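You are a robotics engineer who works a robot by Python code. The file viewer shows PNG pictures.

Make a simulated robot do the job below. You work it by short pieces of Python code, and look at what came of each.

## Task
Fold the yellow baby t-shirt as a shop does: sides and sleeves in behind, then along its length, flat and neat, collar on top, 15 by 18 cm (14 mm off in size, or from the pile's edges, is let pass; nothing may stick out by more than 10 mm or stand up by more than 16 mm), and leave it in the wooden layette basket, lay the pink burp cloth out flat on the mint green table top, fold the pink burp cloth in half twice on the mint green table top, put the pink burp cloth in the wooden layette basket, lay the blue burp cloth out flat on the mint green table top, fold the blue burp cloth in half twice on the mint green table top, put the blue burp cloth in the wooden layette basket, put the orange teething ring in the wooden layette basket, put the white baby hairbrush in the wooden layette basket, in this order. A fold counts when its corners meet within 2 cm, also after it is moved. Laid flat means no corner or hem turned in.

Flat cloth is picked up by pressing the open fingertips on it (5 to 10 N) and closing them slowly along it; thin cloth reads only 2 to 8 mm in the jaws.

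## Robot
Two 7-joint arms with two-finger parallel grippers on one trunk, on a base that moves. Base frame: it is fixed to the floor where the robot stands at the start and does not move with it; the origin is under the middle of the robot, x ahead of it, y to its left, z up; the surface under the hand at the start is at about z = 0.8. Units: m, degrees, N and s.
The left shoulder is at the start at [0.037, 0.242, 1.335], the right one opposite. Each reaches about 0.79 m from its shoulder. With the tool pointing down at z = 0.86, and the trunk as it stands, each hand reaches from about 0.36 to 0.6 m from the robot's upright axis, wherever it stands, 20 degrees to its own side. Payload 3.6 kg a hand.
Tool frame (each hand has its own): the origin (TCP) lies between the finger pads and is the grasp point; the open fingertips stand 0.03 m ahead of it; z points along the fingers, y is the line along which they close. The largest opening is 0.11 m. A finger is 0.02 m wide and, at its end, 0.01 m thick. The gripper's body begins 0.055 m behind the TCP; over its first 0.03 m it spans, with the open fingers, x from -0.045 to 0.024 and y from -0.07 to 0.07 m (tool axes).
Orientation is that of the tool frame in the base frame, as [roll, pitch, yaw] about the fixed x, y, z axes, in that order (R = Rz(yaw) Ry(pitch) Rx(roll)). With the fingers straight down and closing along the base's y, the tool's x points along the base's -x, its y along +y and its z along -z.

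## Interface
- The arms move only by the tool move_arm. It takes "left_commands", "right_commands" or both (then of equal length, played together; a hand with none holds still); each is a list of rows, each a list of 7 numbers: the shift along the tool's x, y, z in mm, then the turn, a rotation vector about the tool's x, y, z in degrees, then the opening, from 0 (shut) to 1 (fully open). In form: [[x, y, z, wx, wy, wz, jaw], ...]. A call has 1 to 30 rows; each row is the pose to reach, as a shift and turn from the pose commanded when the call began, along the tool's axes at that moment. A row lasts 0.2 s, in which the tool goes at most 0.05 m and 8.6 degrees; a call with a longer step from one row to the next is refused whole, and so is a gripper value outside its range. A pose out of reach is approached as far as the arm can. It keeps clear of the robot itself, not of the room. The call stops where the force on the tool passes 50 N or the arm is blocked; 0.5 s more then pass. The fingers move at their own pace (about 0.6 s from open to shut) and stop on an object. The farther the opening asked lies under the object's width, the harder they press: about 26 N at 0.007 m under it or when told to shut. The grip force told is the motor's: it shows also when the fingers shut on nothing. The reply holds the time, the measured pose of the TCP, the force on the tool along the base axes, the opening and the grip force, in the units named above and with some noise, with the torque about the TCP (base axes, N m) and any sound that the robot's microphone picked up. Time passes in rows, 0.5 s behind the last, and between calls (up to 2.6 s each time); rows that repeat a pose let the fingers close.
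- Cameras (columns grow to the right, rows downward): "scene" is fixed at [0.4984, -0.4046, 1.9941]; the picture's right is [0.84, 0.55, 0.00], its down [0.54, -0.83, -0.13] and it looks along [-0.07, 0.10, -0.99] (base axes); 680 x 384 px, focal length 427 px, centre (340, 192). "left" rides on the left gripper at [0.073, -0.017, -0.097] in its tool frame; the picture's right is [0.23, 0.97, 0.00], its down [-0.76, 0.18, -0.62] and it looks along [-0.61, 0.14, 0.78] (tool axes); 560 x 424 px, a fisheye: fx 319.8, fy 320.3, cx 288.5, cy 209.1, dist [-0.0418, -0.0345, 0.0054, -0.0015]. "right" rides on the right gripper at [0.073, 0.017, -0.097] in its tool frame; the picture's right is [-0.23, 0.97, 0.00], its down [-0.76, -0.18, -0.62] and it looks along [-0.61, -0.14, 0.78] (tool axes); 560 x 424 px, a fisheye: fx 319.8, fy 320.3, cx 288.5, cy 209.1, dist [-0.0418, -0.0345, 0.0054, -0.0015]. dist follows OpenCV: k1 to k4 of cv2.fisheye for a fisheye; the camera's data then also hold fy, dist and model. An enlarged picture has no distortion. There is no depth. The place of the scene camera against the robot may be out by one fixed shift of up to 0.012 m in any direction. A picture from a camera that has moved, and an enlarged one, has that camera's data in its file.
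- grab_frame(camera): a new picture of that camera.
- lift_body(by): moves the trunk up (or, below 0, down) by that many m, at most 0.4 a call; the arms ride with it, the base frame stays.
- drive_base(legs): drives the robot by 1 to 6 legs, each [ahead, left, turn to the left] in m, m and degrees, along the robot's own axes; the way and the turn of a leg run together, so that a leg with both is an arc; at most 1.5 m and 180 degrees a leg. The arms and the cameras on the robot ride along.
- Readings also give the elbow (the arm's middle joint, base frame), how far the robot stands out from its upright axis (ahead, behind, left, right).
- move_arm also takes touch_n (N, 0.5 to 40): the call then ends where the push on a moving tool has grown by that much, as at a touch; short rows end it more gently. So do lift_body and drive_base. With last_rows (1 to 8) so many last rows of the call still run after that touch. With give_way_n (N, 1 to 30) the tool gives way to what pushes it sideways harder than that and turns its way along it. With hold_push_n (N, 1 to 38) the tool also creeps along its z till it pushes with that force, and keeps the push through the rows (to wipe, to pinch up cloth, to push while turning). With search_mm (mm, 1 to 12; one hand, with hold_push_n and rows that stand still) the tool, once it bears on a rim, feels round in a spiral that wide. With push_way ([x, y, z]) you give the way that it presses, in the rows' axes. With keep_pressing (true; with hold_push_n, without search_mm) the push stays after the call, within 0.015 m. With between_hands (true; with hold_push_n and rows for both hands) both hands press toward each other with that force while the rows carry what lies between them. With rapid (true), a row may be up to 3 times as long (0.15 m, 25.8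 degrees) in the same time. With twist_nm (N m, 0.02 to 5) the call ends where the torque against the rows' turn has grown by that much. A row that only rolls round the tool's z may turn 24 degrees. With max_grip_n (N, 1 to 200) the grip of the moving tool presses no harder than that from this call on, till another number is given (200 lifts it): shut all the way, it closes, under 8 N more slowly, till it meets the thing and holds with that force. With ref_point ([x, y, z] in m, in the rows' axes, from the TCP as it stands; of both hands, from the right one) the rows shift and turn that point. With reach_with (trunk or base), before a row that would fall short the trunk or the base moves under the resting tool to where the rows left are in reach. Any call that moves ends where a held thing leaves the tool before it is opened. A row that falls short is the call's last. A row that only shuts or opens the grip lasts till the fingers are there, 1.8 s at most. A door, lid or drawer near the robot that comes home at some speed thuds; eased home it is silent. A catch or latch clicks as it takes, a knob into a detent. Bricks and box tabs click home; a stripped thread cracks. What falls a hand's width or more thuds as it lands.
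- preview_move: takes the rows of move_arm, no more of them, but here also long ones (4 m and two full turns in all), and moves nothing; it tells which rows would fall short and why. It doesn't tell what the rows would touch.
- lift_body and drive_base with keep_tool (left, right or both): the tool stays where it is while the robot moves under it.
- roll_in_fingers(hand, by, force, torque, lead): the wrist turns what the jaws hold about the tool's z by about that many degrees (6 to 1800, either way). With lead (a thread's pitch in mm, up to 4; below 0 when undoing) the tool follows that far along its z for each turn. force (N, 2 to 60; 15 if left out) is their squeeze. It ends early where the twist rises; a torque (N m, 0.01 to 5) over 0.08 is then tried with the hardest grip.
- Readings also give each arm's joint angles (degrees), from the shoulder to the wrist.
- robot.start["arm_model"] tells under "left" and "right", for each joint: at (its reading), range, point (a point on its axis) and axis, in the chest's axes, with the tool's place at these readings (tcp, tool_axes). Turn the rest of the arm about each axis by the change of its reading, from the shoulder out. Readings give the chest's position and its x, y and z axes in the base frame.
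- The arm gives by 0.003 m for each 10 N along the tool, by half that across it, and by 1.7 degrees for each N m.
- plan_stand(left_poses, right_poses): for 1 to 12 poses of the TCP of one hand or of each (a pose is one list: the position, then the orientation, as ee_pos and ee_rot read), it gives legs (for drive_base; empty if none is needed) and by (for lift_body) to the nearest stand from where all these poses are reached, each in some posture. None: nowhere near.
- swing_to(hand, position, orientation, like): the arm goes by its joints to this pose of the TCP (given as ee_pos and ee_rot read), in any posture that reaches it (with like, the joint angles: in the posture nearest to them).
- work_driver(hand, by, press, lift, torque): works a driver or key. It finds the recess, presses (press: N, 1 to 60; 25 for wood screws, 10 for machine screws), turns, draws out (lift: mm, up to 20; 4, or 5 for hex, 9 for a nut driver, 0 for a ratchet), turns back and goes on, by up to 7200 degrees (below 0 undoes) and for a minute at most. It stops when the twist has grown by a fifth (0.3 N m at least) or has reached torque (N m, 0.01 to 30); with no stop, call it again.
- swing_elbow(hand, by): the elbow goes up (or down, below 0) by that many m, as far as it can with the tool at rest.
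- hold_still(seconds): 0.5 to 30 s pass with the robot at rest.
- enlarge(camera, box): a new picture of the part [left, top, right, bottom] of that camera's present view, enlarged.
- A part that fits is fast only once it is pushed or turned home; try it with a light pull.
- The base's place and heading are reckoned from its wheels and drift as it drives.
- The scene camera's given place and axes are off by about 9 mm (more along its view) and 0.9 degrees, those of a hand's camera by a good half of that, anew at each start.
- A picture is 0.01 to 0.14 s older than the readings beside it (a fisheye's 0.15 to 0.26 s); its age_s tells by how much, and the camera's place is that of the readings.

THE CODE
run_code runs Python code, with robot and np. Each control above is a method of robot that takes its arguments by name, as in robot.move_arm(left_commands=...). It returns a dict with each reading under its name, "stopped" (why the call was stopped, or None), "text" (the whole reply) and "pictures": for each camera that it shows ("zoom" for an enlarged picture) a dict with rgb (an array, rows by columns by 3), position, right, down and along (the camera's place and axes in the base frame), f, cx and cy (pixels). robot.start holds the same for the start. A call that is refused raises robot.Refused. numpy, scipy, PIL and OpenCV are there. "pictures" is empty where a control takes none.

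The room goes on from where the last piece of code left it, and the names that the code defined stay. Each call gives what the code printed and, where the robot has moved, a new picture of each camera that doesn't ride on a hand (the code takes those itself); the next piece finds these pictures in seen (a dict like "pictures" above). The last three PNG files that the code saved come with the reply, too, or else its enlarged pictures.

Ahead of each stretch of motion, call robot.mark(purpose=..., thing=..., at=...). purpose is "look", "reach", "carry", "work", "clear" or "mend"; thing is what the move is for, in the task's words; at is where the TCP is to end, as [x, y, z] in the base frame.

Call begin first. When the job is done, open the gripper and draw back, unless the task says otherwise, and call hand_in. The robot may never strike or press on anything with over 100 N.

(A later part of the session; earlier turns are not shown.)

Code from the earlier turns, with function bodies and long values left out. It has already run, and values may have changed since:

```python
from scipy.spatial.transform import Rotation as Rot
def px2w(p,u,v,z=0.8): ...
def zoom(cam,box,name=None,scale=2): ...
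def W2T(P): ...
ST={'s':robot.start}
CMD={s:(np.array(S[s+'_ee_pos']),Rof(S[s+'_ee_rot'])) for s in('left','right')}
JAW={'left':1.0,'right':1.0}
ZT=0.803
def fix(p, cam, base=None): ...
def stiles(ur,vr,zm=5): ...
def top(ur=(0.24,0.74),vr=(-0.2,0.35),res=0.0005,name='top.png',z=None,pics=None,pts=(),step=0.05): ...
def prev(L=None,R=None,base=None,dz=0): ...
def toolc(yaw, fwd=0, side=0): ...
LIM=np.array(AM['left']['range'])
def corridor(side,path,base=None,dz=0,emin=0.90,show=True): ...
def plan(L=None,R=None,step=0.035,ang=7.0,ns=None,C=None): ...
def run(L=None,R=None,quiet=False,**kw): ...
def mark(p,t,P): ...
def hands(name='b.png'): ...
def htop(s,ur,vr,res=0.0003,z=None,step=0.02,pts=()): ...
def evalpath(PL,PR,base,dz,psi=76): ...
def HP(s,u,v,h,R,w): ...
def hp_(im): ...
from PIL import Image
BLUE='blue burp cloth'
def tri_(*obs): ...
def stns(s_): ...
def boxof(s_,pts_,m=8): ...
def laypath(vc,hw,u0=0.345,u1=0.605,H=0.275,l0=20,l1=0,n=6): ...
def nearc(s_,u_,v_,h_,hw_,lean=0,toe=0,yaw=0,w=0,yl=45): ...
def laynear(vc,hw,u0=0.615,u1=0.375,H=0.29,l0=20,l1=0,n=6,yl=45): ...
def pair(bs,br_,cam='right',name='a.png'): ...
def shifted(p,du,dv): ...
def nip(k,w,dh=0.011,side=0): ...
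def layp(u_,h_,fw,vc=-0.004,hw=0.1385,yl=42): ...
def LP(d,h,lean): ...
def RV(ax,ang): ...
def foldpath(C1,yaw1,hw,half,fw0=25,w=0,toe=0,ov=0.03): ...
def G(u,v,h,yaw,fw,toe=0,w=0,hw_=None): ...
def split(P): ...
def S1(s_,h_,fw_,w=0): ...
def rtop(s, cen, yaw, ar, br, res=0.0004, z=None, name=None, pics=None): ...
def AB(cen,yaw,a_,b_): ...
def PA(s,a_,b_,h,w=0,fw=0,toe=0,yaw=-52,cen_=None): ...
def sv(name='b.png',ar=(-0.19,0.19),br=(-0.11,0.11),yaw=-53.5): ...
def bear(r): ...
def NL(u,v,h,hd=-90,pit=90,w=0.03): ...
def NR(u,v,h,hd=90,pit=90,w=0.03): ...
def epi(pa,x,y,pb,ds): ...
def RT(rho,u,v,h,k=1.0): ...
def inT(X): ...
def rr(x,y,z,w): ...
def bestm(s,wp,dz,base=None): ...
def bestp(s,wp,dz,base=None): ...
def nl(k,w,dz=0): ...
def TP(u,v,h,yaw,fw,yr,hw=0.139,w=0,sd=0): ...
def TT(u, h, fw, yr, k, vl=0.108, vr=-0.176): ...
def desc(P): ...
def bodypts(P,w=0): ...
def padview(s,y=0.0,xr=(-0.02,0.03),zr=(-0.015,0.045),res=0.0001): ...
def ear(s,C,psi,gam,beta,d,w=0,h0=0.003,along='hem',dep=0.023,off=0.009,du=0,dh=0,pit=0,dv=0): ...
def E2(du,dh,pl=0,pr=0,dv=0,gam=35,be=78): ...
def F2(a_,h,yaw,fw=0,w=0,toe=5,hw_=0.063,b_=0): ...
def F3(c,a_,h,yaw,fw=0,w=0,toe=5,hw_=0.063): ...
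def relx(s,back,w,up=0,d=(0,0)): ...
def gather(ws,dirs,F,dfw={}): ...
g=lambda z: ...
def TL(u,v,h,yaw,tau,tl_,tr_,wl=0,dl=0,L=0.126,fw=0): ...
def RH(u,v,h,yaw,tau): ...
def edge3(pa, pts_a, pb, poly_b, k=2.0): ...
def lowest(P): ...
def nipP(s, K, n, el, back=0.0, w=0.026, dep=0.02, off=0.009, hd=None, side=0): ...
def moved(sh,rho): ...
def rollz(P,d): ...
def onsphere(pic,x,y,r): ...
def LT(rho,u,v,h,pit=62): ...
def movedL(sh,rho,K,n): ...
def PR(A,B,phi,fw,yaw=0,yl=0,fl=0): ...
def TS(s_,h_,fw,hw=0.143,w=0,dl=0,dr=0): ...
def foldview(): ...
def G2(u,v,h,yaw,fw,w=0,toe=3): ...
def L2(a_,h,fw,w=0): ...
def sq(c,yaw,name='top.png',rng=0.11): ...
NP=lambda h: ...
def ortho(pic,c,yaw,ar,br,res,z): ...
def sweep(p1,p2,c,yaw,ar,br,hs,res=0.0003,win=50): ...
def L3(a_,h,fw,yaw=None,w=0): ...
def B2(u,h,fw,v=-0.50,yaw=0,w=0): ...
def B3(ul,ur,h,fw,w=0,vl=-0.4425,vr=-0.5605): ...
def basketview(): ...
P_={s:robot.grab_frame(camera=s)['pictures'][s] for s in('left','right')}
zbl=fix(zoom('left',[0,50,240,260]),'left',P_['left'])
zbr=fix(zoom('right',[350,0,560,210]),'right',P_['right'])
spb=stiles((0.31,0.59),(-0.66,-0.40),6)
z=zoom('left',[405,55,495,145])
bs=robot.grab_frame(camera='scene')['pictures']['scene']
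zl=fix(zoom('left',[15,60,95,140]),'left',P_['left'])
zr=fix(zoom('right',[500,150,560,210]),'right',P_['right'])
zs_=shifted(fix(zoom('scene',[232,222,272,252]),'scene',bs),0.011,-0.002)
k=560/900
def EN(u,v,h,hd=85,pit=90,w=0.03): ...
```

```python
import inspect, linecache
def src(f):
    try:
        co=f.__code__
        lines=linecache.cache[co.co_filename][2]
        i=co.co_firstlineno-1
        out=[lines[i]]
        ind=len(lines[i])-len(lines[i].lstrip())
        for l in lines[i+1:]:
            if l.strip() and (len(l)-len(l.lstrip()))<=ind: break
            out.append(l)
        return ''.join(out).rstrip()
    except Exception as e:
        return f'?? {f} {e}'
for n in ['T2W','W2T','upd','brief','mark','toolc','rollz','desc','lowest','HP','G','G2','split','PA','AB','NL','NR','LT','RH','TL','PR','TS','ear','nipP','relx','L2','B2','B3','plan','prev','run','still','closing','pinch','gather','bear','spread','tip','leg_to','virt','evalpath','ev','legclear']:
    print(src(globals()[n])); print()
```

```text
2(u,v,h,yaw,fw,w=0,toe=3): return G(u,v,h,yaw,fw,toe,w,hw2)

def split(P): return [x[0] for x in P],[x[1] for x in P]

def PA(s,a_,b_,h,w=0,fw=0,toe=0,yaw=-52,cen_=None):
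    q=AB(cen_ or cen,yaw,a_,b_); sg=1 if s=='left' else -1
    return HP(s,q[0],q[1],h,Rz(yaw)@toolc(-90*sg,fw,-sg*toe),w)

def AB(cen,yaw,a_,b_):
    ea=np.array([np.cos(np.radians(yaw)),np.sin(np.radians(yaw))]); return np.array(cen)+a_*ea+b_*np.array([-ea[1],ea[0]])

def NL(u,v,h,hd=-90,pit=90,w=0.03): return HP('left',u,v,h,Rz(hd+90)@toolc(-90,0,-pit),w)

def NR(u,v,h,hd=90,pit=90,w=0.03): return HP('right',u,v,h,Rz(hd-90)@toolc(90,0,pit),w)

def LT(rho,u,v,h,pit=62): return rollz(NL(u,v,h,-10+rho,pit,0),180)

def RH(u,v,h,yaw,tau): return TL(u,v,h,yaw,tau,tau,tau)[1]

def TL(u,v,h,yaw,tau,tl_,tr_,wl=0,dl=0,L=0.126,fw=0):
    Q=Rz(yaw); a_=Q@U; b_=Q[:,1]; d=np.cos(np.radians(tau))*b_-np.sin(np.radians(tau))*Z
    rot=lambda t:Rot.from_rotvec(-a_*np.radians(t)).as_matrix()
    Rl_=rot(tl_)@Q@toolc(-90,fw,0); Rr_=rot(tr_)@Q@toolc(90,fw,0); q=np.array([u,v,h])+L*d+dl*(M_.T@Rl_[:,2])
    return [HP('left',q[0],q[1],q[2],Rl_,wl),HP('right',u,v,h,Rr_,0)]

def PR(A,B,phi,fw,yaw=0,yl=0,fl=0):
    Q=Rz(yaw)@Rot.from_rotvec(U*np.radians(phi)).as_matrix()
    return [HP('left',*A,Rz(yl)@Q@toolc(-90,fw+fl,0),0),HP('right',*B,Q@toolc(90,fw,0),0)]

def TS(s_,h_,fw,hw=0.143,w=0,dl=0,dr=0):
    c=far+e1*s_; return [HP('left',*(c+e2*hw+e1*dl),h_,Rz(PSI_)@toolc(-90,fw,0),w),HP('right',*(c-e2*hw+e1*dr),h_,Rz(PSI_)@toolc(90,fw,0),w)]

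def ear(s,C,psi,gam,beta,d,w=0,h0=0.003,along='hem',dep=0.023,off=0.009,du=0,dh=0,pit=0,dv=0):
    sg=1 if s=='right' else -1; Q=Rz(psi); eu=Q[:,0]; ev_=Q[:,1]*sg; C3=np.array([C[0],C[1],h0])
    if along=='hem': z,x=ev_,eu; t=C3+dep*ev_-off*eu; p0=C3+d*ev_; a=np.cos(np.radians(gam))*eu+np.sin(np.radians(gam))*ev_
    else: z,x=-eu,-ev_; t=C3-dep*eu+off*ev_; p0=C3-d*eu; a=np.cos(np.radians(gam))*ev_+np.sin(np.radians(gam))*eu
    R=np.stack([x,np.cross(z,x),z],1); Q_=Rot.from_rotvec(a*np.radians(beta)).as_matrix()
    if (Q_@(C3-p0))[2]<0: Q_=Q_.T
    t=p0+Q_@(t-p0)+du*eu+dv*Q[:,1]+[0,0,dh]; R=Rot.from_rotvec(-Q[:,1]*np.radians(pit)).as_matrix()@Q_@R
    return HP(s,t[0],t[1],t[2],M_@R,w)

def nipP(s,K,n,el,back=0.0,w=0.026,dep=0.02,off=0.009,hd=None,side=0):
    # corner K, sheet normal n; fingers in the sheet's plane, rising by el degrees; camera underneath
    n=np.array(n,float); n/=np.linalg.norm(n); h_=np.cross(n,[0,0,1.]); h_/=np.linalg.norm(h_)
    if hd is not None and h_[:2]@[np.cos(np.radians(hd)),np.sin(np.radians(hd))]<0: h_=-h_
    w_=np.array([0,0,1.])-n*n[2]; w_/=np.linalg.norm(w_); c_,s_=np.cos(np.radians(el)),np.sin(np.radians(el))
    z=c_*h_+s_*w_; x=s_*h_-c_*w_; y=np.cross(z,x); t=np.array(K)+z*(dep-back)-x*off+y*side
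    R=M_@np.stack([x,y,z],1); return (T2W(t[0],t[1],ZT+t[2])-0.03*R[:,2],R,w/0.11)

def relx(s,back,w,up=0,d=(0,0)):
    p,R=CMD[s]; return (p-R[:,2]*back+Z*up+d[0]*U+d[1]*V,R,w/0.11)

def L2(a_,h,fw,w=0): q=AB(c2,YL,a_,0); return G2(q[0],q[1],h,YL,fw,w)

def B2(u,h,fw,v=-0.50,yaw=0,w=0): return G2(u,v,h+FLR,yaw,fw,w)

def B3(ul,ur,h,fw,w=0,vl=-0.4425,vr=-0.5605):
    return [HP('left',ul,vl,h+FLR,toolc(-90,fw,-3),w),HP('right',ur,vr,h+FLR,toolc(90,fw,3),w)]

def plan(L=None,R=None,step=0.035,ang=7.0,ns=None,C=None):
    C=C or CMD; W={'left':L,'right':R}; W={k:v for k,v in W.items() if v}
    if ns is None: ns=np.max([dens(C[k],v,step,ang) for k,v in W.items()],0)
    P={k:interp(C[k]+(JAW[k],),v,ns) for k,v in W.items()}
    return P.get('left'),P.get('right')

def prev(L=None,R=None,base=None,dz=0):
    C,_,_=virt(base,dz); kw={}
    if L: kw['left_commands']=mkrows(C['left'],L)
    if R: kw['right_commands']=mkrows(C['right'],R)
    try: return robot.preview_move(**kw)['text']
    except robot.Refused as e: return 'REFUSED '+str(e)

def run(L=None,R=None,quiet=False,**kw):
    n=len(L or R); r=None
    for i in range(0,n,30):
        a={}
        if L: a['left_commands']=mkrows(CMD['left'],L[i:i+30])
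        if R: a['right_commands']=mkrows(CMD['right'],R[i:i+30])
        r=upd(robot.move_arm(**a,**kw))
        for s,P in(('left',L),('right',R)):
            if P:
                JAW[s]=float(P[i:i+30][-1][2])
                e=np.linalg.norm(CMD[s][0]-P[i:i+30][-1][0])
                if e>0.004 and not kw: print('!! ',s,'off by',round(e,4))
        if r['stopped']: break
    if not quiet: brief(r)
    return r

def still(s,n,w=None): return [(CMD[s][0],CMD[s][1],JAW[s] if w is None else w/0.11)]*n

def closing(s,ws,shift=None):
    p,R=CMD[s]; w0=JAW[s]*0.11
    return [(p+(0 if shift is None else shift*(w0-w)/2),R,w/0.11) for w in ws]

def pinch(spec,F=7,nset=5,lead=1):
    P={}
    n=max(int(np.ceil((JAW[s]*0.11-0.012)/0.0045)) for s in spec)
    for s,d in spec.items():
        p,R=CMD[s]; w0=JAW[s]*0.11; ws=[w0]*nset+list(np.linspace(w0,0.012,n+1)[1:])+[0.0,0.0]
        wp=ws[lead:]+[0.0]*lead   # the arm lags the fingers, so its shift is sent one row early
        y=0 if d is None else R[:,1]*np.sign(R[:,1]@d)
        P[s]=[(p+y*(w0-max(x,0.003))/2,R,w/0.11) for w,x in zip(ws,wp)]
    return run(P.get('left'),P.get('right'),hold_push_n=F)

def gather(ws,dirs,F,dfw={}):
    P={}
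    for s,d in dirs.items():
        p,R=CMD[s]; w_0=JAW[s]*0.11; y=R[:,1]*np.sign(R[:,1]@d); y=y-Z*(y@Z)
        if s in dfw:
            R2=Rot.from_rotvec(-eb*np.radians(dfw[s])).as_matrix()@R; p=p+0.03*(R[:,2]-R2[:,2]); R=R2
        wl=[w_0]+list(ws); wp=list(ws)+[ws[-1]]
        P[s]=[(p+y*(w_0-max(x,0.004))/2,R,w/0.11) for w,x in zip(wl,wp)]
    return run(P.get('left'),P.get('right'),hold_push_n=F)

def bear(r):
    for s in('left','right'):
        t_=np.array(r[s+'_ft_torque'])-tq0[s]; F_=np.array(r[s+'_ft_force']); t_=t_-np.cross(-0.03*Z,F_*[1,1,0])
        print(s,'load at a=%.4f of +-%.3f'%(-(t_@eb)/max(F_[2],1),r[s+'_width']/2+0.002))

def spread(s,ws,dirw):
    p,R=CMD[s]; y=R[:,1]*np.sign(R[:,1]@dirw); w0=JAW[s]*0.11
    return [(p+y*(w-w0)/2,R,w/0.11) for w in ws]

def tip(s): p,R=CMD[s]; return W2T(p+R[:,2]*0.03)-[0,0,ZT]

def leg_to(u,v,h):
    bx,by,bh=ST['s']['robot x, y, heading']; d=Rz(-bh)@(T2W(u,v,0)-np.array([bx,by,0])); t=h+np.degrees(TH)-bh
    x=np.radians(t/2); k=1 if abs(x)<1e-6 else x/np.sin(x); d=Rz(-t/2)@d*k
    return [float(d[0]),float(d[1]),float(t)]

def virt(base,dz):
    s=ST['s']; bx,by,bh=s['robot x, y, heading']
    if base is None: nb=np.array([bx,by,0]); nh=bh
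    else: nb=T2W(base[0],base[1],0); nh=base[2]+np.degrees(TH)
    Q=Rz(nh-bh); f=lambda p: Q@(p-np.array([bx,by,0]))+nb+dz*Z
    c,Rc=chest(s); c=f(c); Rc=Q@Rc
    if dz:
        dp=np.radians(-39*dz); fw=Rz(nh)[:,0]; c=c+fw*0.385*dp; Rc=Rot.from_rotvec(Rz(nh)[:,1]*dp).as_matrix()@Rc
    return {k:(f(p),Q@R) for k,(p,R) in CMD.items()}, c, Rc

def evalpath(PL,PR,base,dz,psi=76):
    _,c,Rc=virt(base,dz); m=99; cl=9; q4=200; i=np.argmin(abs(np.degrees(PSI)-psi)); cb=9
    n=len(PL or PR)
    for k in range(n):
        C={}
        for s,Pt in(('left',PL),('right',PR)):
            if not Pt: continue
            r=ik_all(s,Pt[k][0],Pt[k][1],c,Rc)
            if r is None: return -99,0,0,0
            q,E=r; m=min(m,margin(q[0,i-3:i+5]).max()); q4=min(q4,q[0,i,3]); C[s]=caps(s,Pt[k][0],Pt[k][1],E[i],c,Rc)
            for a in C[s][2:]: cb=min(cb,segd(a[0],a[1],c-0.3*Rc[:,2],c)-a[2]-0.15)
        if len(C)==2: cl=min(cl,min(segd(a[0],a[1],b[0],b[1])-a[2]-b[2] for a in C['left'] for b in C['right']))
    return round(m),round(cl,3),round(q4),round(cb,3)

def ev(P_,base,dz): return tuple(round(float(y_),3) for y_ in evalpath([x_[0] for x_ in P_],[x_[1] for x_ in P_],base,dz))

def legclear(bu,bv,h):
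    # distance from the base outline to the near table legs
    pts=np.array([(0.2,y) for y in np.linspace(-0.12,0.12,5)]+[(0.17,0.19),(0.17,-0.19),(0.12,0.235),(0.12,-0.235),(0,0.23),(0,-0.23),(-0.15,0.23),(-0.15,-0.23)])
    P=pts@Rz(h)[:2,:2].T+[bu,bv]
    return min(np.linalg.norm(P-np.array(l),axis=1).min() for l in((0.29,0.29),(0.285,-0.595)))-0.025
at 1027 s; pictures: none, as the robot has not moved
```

```python
for n in ['T2W','W2T','upd','brief','mark','toolc','rollz','desc','lowest','HP','G','dens','interp','mkrows','ik_all','margin','chest','caps','corridor']:
    print(src(globals()[n])); print()
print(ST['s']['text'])
```

```text
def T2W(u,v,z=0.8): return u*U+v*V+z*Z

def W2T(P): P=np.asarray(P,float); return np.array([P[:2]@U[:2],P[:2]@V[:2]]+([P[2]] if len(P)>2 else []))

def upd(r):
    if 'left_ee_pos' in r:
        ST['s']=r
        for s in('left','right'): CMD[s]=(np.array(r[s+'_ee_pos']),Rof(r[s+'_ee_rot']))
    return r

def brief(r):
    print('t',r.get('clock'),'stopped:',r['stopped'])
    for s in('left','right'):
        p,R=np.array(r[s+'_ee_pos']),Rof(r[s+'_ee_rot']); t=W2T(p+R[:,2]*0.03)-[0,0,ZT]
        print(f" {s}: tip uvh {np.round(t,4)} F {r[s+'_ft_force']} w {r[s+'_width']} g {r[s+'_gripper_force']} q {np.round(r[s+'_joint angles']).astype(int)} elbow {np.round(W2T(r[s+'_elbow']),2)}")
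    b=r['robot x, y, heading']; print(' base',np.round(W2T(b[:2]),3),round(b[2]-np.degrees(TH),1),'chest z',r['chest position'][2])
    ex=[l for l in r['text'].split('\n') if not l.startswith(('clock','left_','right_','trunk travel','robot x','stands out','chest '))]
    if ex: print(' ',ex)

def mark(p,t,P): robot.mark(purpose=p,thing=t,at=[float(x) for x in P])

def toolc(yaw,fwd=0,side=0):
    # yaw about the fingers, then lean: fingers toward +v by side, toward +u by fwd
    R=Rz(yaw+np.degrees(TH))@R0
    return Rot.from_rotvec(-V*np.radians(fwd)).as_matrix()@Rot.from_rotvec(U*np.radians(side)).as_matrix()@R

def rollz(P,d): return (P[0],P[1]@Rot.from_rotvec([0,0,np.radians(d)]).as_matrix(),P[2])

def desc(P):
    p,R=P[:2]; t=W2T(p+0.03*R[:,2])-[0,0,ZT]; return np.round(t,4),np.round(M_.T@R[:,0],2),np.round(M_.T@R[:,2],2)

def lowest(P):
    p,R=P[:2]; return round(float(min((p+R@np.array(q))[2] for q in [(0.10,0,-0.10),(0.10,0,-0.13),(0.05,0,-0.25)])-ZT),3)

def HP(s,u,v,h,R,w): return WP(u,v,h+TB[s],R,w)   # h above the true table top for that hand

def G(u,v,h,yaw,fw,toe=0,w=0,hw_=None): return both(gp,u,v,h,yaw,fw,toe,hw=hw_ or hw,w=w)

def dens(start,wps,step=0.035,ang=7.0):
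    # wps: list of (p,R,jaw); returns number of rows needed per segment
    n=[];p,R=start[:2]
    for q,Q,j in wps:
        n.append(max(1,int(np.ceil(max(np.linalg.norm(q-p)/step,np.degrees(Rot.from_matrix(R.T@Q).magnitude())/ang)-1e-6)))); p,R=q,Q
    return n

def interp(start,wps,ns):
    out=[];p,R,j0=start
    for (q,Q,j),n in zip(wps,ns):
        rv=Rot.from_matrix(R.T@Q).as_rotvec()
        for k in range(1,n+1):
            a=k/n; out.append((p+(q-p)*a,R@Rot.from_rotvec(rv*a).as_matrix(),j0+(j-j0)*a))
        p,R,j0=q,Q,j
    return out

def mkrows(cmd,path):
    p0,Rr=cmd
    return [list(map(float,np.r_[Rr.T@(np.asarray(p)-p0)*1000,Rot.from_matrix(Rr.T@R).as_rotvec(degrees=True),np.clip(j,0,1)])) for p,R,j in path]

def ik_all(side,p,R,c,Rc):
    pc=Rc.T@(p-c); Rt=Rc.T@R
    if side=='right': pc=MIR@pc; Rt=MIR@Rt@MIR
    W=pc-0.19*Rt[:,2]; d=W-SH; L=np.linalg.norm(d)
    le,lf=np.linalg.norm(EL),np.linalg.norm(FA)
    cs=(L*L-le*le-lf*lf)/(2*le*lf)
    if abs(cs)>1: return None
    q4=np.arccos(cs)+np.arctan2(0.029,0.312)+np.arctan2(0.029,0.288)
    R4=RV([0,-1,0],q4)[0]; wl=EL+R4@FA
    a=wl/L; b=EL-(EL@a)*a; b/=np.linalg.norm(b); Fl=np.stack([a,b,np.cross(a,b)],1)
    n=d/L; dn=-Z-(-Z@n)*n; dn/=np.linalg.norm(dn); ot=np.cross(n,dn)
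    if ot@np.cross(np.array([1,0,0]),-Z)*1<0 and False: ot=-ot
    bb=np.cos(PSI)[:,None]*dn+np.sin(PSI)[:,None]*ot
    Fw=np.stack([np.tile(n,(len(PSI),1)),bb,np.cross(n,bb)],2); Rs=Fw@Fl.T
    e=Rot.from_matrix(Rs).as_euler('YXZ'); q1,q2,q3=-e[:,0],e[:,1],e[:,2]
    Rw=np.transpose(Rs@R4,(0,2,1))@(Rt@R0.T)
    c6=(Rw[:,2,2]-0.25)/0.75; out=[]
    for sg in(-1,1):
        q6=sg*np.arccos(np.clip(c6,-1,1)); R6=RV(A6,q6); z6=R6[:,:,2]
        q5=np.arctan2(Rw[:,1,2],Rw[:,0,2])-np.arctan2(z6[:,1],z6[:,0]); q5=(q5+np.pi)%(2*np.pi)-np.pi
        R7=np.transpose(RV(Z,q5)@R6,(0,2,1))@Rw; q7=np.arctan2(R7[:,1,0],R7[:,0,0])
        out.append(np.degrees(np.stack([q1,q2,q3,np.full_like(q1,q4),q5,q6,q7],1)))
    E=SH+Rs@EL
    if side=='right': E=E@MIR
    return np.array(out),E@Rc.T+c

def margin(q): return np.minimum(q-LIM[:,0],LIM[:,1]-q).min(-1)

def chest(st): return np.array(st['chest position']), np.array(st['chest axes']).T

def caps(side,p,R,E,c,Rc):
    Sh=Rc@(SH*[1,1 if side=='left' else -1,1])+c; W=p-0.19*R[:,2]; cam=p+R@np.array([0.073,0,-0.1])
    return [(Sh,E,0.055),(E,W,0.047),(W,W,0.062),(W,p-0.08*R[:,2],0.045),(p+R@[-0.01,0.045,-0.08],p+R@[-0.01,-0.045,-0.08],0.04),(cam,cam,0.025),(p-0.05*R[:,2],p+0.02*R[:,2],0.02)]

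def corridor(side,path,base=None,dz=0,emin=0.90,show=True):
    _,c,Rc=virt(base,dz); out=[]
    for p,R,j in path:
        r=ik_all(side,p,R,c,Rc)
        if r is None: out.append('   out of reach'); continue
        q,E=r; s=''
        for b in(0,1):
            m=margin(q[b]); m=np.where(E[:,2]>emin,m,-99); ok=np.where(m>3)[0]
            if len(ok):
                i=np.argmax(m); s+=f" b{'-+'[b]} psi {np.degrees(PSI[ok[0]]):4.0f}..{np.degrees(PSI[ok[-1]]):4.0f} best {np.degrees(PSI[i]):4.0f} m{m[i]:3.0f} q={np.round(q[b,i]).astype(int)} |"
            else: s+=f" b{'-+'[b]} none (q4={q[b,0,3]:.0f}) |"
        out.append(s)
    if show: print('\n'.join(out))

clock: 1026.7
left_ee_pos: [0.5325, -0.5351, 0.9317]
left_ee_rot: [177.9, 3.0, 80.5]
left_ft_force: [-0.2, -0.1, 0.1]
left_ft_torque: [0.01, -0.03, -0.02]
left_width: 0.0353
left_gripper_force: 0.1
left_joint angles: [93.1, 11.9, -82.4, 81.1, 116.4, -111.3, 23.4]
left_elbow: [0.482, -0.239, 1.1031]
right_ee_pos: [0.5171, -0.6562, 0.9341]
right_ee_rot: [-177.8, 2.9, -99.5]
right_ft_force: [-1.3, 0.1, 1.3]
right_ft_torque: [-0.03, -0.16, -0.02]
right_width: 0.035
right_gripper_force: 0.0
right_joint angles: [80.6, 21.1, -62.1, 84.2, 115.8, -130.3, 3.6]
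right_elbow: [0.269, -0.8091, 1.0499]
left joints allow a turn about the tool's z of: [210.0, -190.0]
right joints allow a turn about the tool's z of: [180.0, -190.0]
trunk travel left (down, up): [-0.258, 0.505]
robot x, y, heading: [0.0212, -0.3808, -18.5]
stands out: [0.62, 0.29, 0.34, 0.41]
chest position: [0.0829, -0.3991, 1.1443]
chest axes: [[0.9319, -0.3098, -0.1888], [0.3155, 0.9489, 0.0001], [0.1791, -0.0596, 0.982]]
at 1027 s; pictures: none, as the robot has not moved
```

```python
for n in ['top','stiles','htop','rtop','sv','sq','foldview','basketview','hands','tipsview','zoom','g','quad','tri_','ray_','edge3','w2px','px2w','shifted','fix','tipover2']:
    print(src(globals()[n])); print()
```

```text
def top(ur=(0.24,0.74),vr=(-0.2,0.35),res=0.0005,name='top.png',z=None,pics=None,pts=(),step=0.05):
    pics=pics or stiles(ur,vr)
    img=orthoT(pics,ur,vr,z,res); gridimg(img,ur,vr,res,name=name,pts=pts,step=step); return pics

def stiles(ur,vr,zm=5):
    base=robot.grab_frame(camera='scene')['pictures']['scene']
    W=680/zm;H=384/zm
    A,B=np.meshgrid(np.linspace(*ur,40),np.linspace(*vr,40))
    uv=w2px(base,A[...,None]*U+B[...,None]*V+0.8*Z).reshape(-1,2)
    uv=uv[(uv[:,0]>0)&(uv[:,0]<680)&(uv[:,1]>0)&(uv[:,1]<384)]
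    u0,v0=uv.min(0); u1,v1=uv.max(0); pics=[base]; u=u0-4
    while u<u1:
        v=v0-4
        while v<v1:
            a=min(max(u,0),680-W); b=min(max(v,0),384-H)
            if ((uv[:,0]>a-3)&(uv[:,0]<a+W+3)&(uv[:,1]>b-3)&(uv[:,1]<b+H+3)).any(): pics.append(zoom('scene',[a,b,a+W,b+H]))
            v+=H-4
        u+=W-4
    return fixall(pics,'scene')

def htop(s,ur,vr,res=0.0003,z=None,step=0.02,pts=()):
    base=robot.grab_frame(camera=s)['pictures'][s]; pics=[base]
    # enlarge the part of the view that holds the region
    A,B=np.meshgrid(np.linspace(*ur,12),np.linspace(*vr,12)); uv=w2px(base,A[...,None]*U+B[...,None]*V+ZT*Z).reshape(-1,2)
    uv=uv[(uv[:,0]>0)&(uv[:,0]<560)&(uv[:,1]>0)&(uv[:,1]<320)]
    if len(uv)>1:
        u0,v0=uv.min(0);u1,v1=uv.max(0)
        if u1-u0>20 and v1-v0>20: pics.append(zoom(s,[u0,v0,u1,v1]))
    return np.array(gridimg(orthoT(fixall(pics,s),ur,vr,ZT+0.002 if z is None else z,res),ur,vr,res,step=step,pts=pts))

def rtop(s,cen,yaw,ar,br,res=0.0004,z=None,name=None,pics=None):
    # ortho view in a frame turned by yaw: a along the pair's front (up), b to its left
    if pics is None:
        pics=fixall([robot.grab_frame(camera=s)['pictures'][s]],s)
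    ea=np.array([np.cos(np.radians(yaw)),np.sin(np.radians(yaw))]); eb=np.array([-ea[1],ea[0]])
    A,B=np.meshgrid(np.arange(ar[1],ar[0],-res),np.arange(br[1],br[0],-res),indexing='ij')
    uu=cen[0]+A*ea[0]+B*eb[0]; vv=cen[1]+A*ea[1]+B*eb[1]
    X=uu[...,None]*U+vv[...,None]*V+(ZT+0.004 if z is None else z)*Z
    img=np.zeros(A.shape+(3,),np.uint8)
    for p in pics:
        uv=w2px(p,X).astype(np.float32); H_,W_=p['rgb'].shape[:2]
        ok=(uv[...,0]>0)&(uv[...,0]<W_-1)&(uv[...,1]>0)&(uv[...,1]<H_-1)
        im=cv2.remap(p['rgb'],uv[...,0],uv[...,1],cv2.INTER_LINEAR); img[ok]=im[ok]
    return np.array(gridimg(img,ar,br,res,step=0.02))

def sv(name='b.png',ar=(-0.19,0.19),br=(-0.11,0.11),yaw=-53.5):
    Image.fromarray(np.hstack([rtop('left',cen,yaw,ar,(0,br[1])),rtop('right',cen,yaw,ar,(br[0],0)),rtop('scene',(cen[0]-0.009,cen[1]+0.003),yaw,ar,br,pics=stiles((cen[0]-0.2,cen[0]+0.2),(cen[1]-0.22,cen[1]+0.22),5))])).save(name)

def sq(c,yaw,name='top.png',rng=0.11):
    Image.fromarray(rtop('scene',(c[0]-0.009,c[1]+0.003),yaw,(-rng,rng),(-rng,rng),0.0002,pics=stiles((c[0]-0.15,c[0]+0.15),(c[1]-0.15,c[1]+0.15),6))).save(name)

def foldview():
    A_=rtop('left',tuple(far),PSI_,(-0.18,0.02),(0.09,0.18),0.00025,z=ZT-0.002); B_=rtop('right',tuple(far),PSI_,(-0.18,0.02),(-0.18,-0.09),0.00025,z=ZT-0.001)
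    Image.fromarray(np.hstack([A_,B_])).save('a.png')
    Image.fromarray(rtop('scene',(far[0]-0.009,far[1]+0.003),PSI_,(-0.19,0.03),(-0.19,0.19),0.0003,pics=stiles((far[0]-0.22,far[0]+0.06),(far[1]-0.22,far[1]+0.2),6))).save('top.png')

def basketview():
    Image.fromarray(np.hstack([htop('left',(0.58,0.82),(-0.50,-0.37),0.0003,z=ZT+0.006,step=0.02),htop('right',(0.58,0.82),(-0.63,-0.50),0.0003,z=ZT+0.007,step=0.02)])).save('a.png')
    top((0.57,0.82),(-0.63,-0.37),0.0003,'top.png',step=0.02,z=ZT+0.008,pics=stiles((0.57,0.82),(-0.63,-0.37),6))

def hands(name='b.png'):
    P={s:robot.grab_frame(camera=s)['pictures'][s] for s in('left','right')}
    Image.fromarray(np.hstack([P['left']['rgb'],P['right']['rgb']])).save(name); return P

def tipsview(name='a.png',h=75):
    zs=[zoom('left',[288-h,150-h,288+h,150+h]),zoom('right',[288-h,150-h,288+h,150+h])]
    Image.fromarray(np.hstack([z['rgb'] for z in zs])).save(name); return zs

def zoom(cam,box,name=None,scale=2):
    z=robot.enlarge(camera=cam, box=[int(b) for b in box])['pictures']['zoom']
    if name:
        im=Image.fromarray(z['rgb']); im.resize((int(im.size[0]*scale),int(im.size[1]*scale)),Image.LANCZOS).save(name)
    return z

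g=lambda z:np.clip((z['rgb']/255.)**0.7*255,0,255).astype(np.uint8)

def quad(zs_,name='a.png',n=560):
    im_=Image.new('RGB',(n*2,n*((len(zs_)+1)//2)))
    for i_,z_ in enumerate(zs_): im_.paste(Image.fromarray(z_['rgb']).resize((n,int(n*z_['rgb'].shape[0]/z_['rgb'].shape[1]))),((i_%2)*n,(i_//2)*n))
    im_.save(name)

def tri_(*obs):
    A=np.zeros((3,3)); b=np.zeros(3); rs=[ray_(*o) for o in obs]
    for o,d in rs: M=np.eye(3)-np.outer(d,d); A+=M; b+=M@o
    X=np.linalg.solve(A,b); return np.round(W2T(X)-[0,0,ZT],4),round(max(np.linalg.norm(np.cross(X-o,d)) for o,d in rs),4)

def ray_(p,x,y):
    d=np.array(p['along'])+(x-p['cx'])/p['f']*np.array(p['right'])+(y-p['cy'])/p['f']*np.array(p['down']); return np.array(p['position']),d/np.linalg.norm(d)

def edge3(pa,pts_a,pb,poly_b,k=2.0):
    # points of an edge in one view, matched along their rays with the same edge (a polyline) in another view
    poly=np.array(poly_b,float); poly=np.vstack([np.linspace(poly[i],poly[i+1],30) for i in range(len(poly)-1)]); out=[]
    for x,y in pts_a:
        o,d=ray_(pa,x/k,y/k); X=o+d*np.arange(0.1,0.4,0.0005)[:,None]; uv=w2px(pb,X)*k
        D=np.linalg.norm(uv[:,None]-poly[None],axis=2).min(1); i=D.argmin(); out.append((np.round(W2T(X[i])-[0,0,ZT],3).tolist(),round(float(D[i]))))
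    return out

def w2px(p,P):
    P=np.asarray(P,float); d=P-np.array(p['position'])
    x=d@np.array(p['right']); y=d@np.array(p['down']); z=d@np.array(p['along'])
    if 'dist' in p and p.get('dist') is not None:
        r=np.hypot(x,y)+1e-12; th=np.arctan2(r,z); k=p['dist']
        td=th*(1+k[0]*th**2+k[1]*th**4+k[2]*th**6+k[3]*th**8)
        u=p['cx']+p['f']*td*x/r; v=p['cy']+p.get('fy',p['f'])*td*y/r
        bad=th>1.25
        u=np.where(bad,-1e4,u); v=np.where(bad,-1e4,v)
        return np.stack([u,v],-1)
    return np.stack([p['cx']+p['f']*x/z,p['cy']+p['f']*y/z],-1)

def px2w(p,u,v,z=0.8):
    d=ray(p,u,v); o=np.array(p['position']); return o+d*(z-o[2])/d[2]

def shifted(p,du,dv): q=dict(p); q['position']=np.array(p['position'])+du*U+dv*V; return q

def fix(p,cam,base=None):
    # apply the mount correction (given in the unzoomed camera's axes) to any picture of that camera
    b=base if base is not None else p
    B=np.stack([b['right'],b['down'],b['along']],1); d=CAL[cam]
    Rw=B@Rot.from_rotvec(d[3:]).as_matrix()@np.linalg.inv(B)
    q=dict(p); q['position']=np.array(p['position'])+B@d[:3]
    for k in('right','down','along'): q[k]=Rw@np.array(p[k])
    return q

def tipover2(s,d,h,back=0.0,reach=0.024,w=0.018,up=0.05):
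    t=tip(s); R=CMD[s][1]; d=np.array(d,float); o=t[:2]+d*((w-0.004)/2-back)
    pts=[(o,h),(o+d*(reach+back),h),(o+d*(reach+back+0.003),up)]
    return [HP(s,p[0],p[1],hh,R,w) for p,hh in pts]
at 1027 s; pictures: none, as the robot has not moved
```

```python
top((0.24,0.86),(-0.68,0.34),0.001,'a.png',step=0.05,pics=stiles((0.24,0.86),(-0.68,0.34),3))
pb=top((0.30,0.61),(-0.67,-0.40),0.0003,'top.png',step=0.02,z=ZT+0.008,pics=stiles((0.30,0.61),(-0.67,-0.40),6))
P=hands('b.png')
```

```text
at 1027 s; pictures: a.png, top.png, b.png
```

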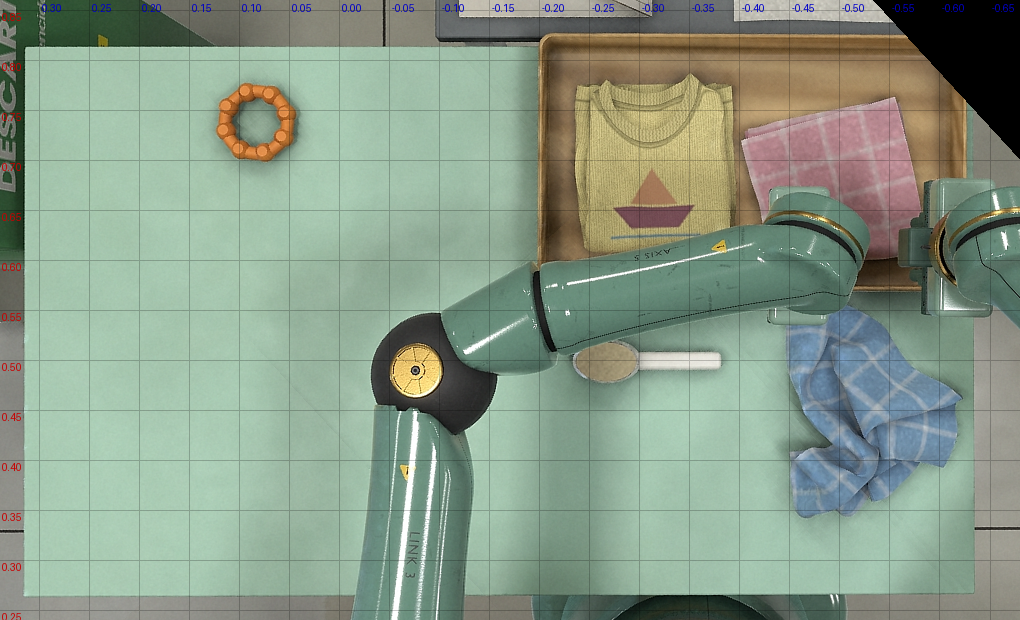

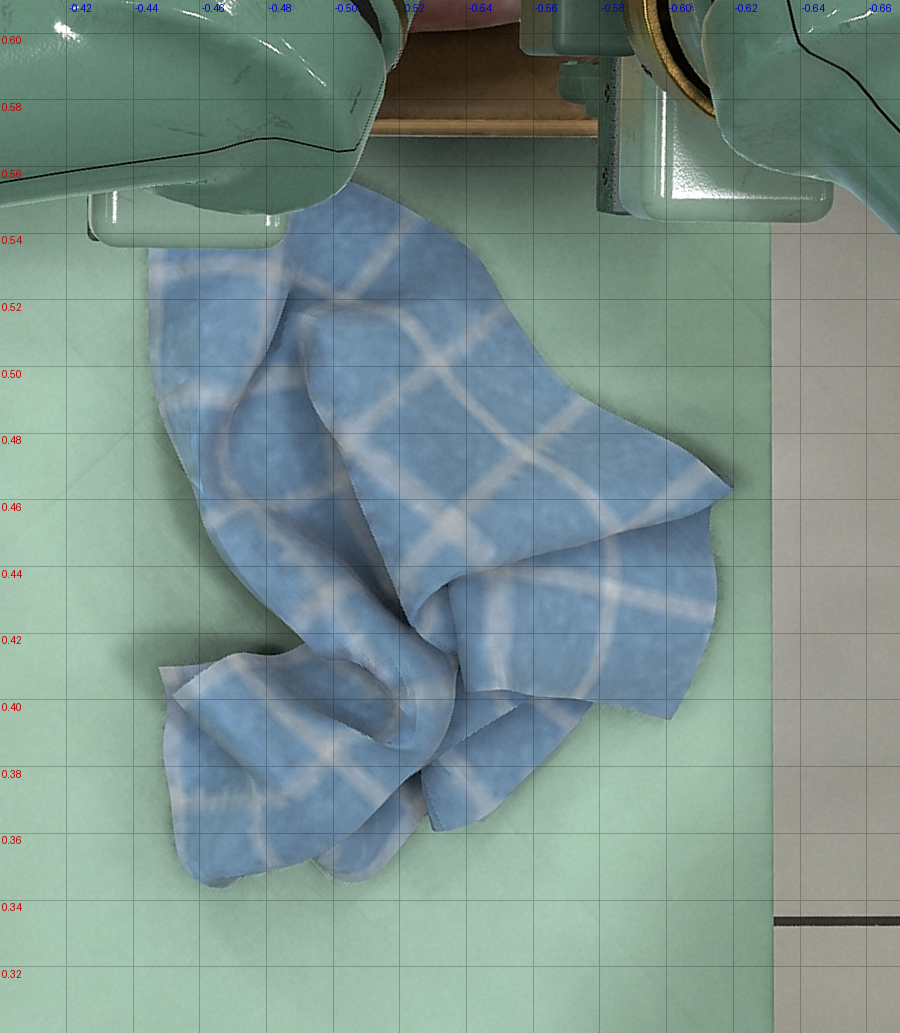

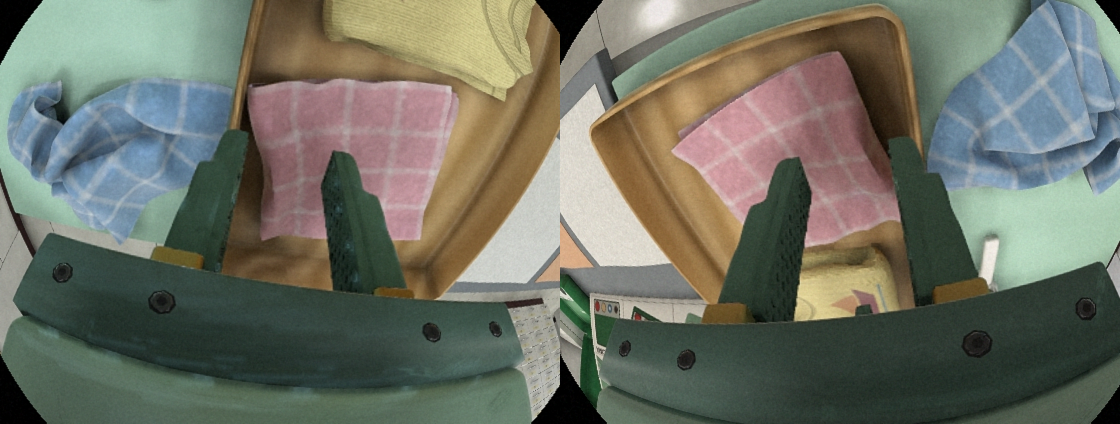

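```python
def EN(u,v,h,hd=90,pit=90,w=0.03): return rollz(NR(u,v,h,hd,pit,w),90)
print(desc(EN(0.41,-0.648,0.0)))
for hd,pit in((90,90),(80,90),(70,90),(60,90),(80,80),(70,80)):
    print(hd,pit); corridor('right',[EN(0.41,-0.648,0.0,hd,pit)],emin=0.75)
print('left')
for yaw,side in((-90,0),(-90,-15),(-120,-15),(-60,-15),(0,-15)):
    print(yaw,side); corridor('left',[HP('left',0.43,v_,0.0,toolc(yaw,0,side),0.02) for v_ in(-0.56,-0.62)])
print(LIM)
bs=robot.grab_frame(camera='scene')['pictures']['scene']; Image.fromarray(bs['rgb']).resize((1360,768),Image.LANCZOS).save('a.png')
```

```text
(array([ 0.41  , -0.648 , -0.0035]), array([-1.,  0., -0.]), array([ 0.,  1., -0.]))
90 90
 b- psi  104.. 140 best  124 m 22 q=[  73   57 -121   77 -142  -95  -29] | b+ psi   16.. 140 best  100 m 63 q=[ 46  60 -79  77 -41  96 109] |
80 90
 b- psi   12.. 136 best  124 m 23 q=[  71   63 -120   84 -141  -85  -37] | b+ psi    4.. 136 best  100 m 60 q=[ 36  64 -70  84 -32  83 112] |
70 90
 b- psi   -4.. 136 best  124 m 27 q=[  66   67 -117   91 -137  -76  -47] | b+ psi   -4.. 136 best   92 m 53 q=[ 13  63 -45  91 -32  73 118] |
60 90
 b- psi  -16.. 136 best  124 m 34 q=[  60   71 -113   98 -130  -68  -59] | b+ psi  -12.. 136 best   84 m 46 q=[ -5  58 -25  98 -33  63 123] |
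80 80
 b- psi    4.. 132 best   28 m 16 q=[   4   25   12   93  148 -123   42] | b+ psi    4.. 132 best  104 m 51 q=[ 45  70 -80  93 -31  70 120] |
70 80
 b- psi   -4.. 132 best   24 m 24 q=[  -2   20   19   99  140 -114   40] | b+ psi   -4.. 132 best   96 m 45 q=[ 15  70 -47  99 -32  60 127] |
left
-90 0
 b- psi   32.. 132 best   80 m 12 q=[  77  -11  -90   83  103 -112   48] | b+ psi   32.. 100 best   80 m 12 q=[  77  -11  -90   83 -150  112  155] |
 b- none (q4=63) | b+ none (q4=63) |
-90 -15
 b- psi   40.. 148 best   80 m 23 q=[ 76   0 -90  96  89 -93  43] | b+ psi   68.. 148 best   72 m 10 q=[  70   -1  -85   96 -154  100  161] |
 b- psi   32.. 128 best   80 m 12 q=[ 77 -11 -90  81  90 -91  39] | b+ psi   64..  84 best   72 m 11 q=[  72  -12  -85   81 -152   97  160] |
-120 -15
 b- psi   40.. 148 best   80 m 23 q=[ 76   0 -90  96  89 -93  13] | b+ psi   68.. 148 best   88 m 22 q=[  82   -1  -96   96 -139   86  143] |
 b- psi   32.. 128 best   80 m 12 q=[ 77 -11 -90  81  90 -91   9] | b+ psi   64.. 128 best   80 m 12 q=[  77  -11  -90   81 -144   91  135] |
-60 -15
 b- psi   40.. 148 best   80 m 23 q=[ 76   0 -90  96  89 -93  73] | b+ psi   72.. 148 best  100 m 21 q=[  90   -2 -104   96 -129   75 -149] |
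 b- psi   32.. 128 best   80 m 12 q=[ 77 -11 -90  81  90 -91  69] | b+ psi   76.. 128 best   88 m 11 q=[  82  -12  -95   81 -136   84 -160] |
0 -15
 b- psi   40.. 148 best   80 m 23 q=[ 76   0 -90  96  89 -93 133] | b+ psi   68.. 148 best   88 m 22 q=[  82   -1  -96   96 -139   86  -97] |
 b- psi   32.. 128 best   80 m 12 q=[ 77 -11 -90  81  90 -91 129] | b+ psi   64.. 128 best   80 m 12 q=[  77  -11  -90   81 -144   91 -105] |
[[ -66.  170.]
 [ -23.  147.]
 [-147.  147.]
 [   2.  144.]
 [-164.  164.]
 [-164.  164.]
 [-172.  172.]]
at 1027 s; pictures: a.png
```

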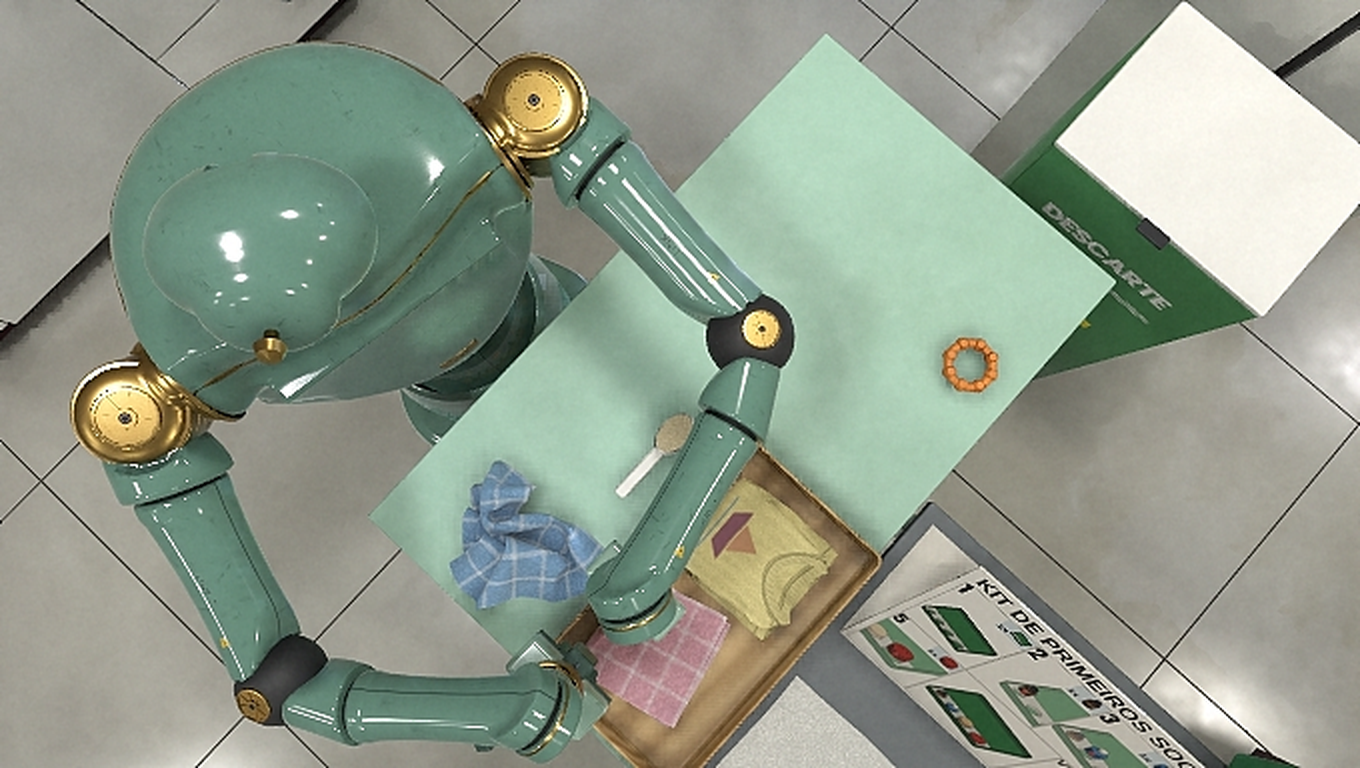

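```python
def RT(u,v,h,hd,pit=110,roll=180,w=0): return rollz(NR(u,v,h,hd,pit,w),roll)
def mid(P,Q,a,pos=None,s='right',w=None):
    R=P[1]@Rot.from_rotvec(Rot.from_matrix(P[1].T@Q[1]).as_rotvec()*a).as_matrix()
    return HP(s,*pos,R,(P[2]+(Q[2]-P[2])*a)*0.11 if w is None else w)
cur=CMD['right']+(JAW['right'],); E0=EN(0.412,-0.668,0.008,70,90,0.036)
W_in=[mid(cur,E0,0.35,(0.53,-0.66,0.11)),mid(cur,E0,0.75,(0.44,-0.69,0.06)),E0]
corridor('right',W_in,emin=0.75)
print(prev(None,W_in))
W_up=[EN(0.418,-0.6485,0.002,70,90,0),RT(0.43,-0.63,0.12,60,90,105),RT(0.46,-0.58,0.28,45,95,135),RT(0.50,-0.54,0.45,30,105,180),RT(0.60,-0.5,0.42,0,110),RT(0.697,-0.454,0.415,-44,110)]
corridor('right',W_up,emin=0.75)
print(prev(None,W_in+W_up))
Image.fromarray(robot.start['pictures']['scene']['rgb']).resize((1360,768),Image.LANCZOS).save('a.png')
```

```text
b- psi   36.. 104 best   60 m 20 q=[  66   47  -46   89  144 -123   12] | b+ psi   40.. 124 best   76 m 55 q=[  80   52  -69   89 -101  106  112] |
 b- psi   24.. 120 best   40 m  7 q=[  17   40    2   91  157 -124   29] | b+ psi   16.. 120 best   88 m 53 q=[ 42  70 -55  91 -56  87 118] |
 b- psi    0.. 136 best  124 m 27 q=[  67   69 -117   90 -137  -79  -43] | b+ psi   -4.. 136 best   96 m 54 q=[ 17  66 -49  90 -29  76 115] |
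every row is in reach
 b- psi   -4.. 136 best  124 m 28 q=[  68   66 -119   91 -136  -76  -47] | b+ psi   -8.. 136 best   92 m 53 q=[ 16  63 -47  91 -31  73 118] |
 b- psi  -20.. 116 best   12 m 25 q=[  -2   11   27  119  139 -106   70] | b+ psi  -20.. 116 best   92 m 25 q=[ -9  75 -18 119 -13  46 144] |
 b- none (q4=148) | b+ none (q4=148) |
 b- none (q4=154) | b+ none (q4=154) |
 b- psi    0.. 172 best   12 m 10 q=[  38  -11  -33  134  -13  -66 -147] | b+ psi    0.. 172 best   12 m 10 q=[ 38 -11 -33 134 131  66  -3] |
 b- psi   48.. 148 best   92 m 11 q=[  97  -12  -86   71   35 -152  -40] | b+ psi   48.. 148 best   92 m 11 q=[ 97 -12 -86  71  88 152  13] |
right hand would fall short: row 6, 7, 8, 9 (row 6: joint 4 at its end (1 is at the shoulder); short by 0.023 m and 4.0 degrees; the last pose is in reach with the trunk moved by -0.05 m; with reach_with the robot looks for a place from which the rows are in reach)
at 1027 s; pictures: scene, a.png
```

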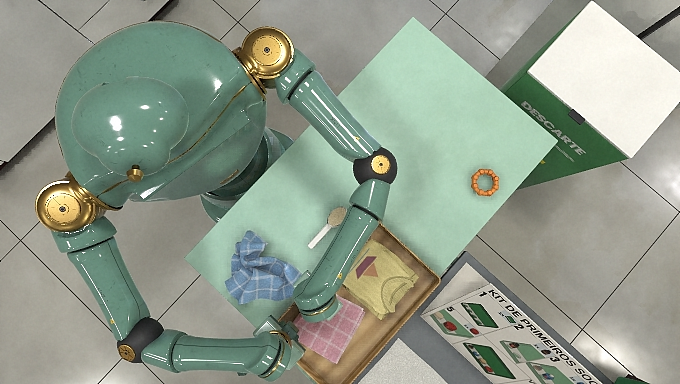

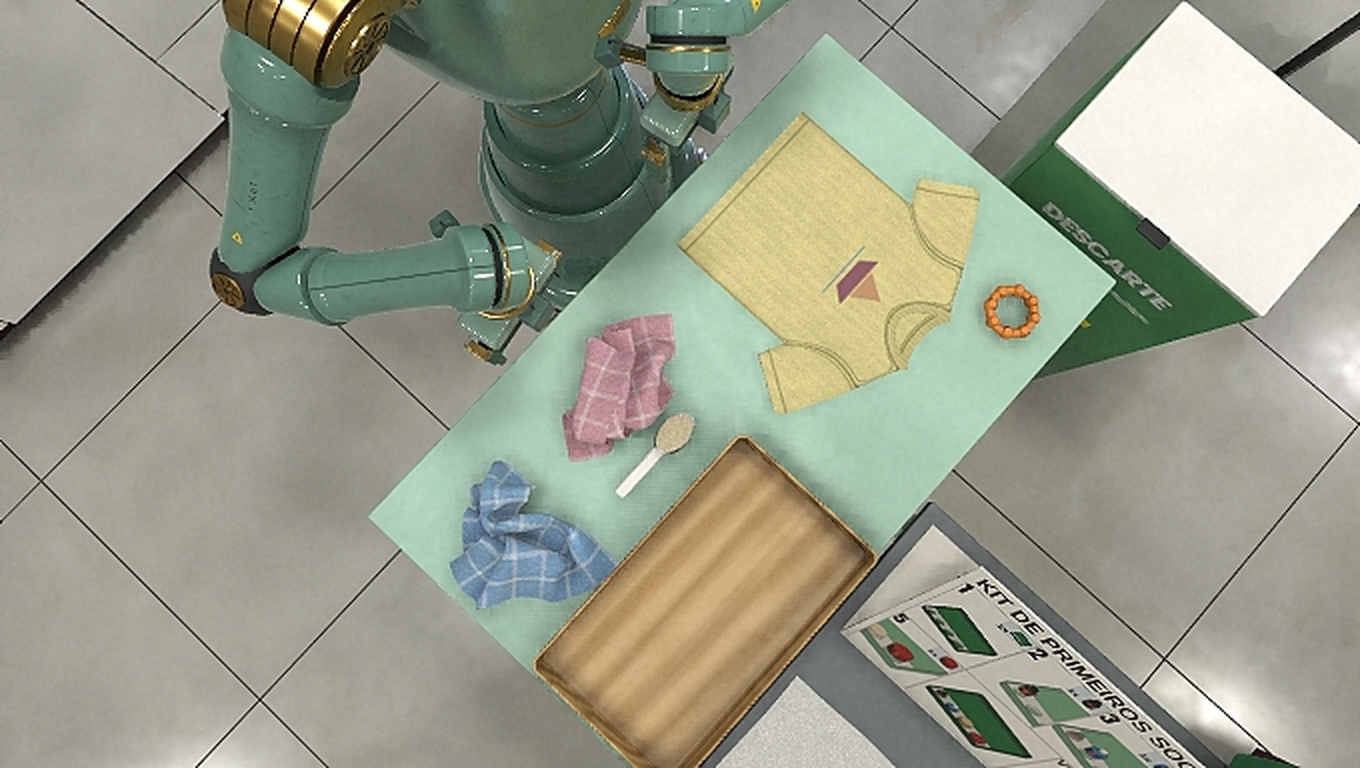

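```python
E0=EN(0.411,-0.668,0.009,67,87,0.036)
R_=[mid(cur,E0,0.3,(0.535,-0.645,0.11)),mid(cur,E0,0.7,(0.445,-0.69,0.065)),E0]
Rl=toolc(-105,0,-15)
L_=[HP('left',0.56,-0.46,0.105,toolc(-94,1,-7),0.028),HP('left',0.485,-0.51,0.085,toolc(-100,0,-12),0.018),HP('left',0.432,-0.555,0.045,Rl,0.012)]
a,b=plan(L_,R_,ang=7); t=prev(a,b); print(len(a),t,evalpath(a,b,None,0)); corridor('right',R_,emin=0.75)
if t.startswith('every'):
    mark('reach',BLUE,b[-1][0]); run(a,b); P_=hands('b.png')
    Image.fromarray(htop('left',(0.34,0.52),(-0.66,-0.50),0.0002,z=ZT-0.002,step=0.02)).save('a.png')
```

```text
20 every row is in reach (2, np.float64(0.047), 83, np.float64(0.107))
 b- psi   36.. 116 best   64 m 25 q=[  70   46  -52   93  139 -118   10] | b+ psi   40.. 128 best   72 m 51 q=[  77   49  -63   93 -111  109  114] |
 b- psi   20..  76 best   44 m 12 q=[  18   44   -1   95  152 -119   25] | b+ psi   16.. 120 best   88 m 49 q=[ 47  72 -58  95 -60  83 121] |
 b- psi   -4.. 136 best  124 m 26 q=[  69   72 -119   94 -138  -72  -47] | b+ psi   -4.. 136 best   92 m 50 q=[  6  66 -36  94 -33  69 122] |
t 1031.1 stopped: None
 left: tip uvh [ 0.4318 -0.5554  0.0404] F [0.0, -0.1, 0.0] w 0.0133 g 0.1 q [ 81   0 -87 100  96 -98  32] elbow [ 0.49 -0.22  1.04]
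 right: tip uvh [ 0.4115 -0.6692  0.0057] F [-3.3, -0.6, 2.9] w 0.035 g 0.1 q [ -6  49  -7  94 164 -80   3] elbow [ 0.06 -0.85  0.94]
 base [ 0.084 -0.372] -9.0 chest z 1.1451
  ["left joints allow a turn about the tool's z of: [200.0, -140.0]", "right joints allow a turn about the tool's z of: [170.0, -250.0]"]
at 1031 s; pictures: scene, b.png, a.png
```

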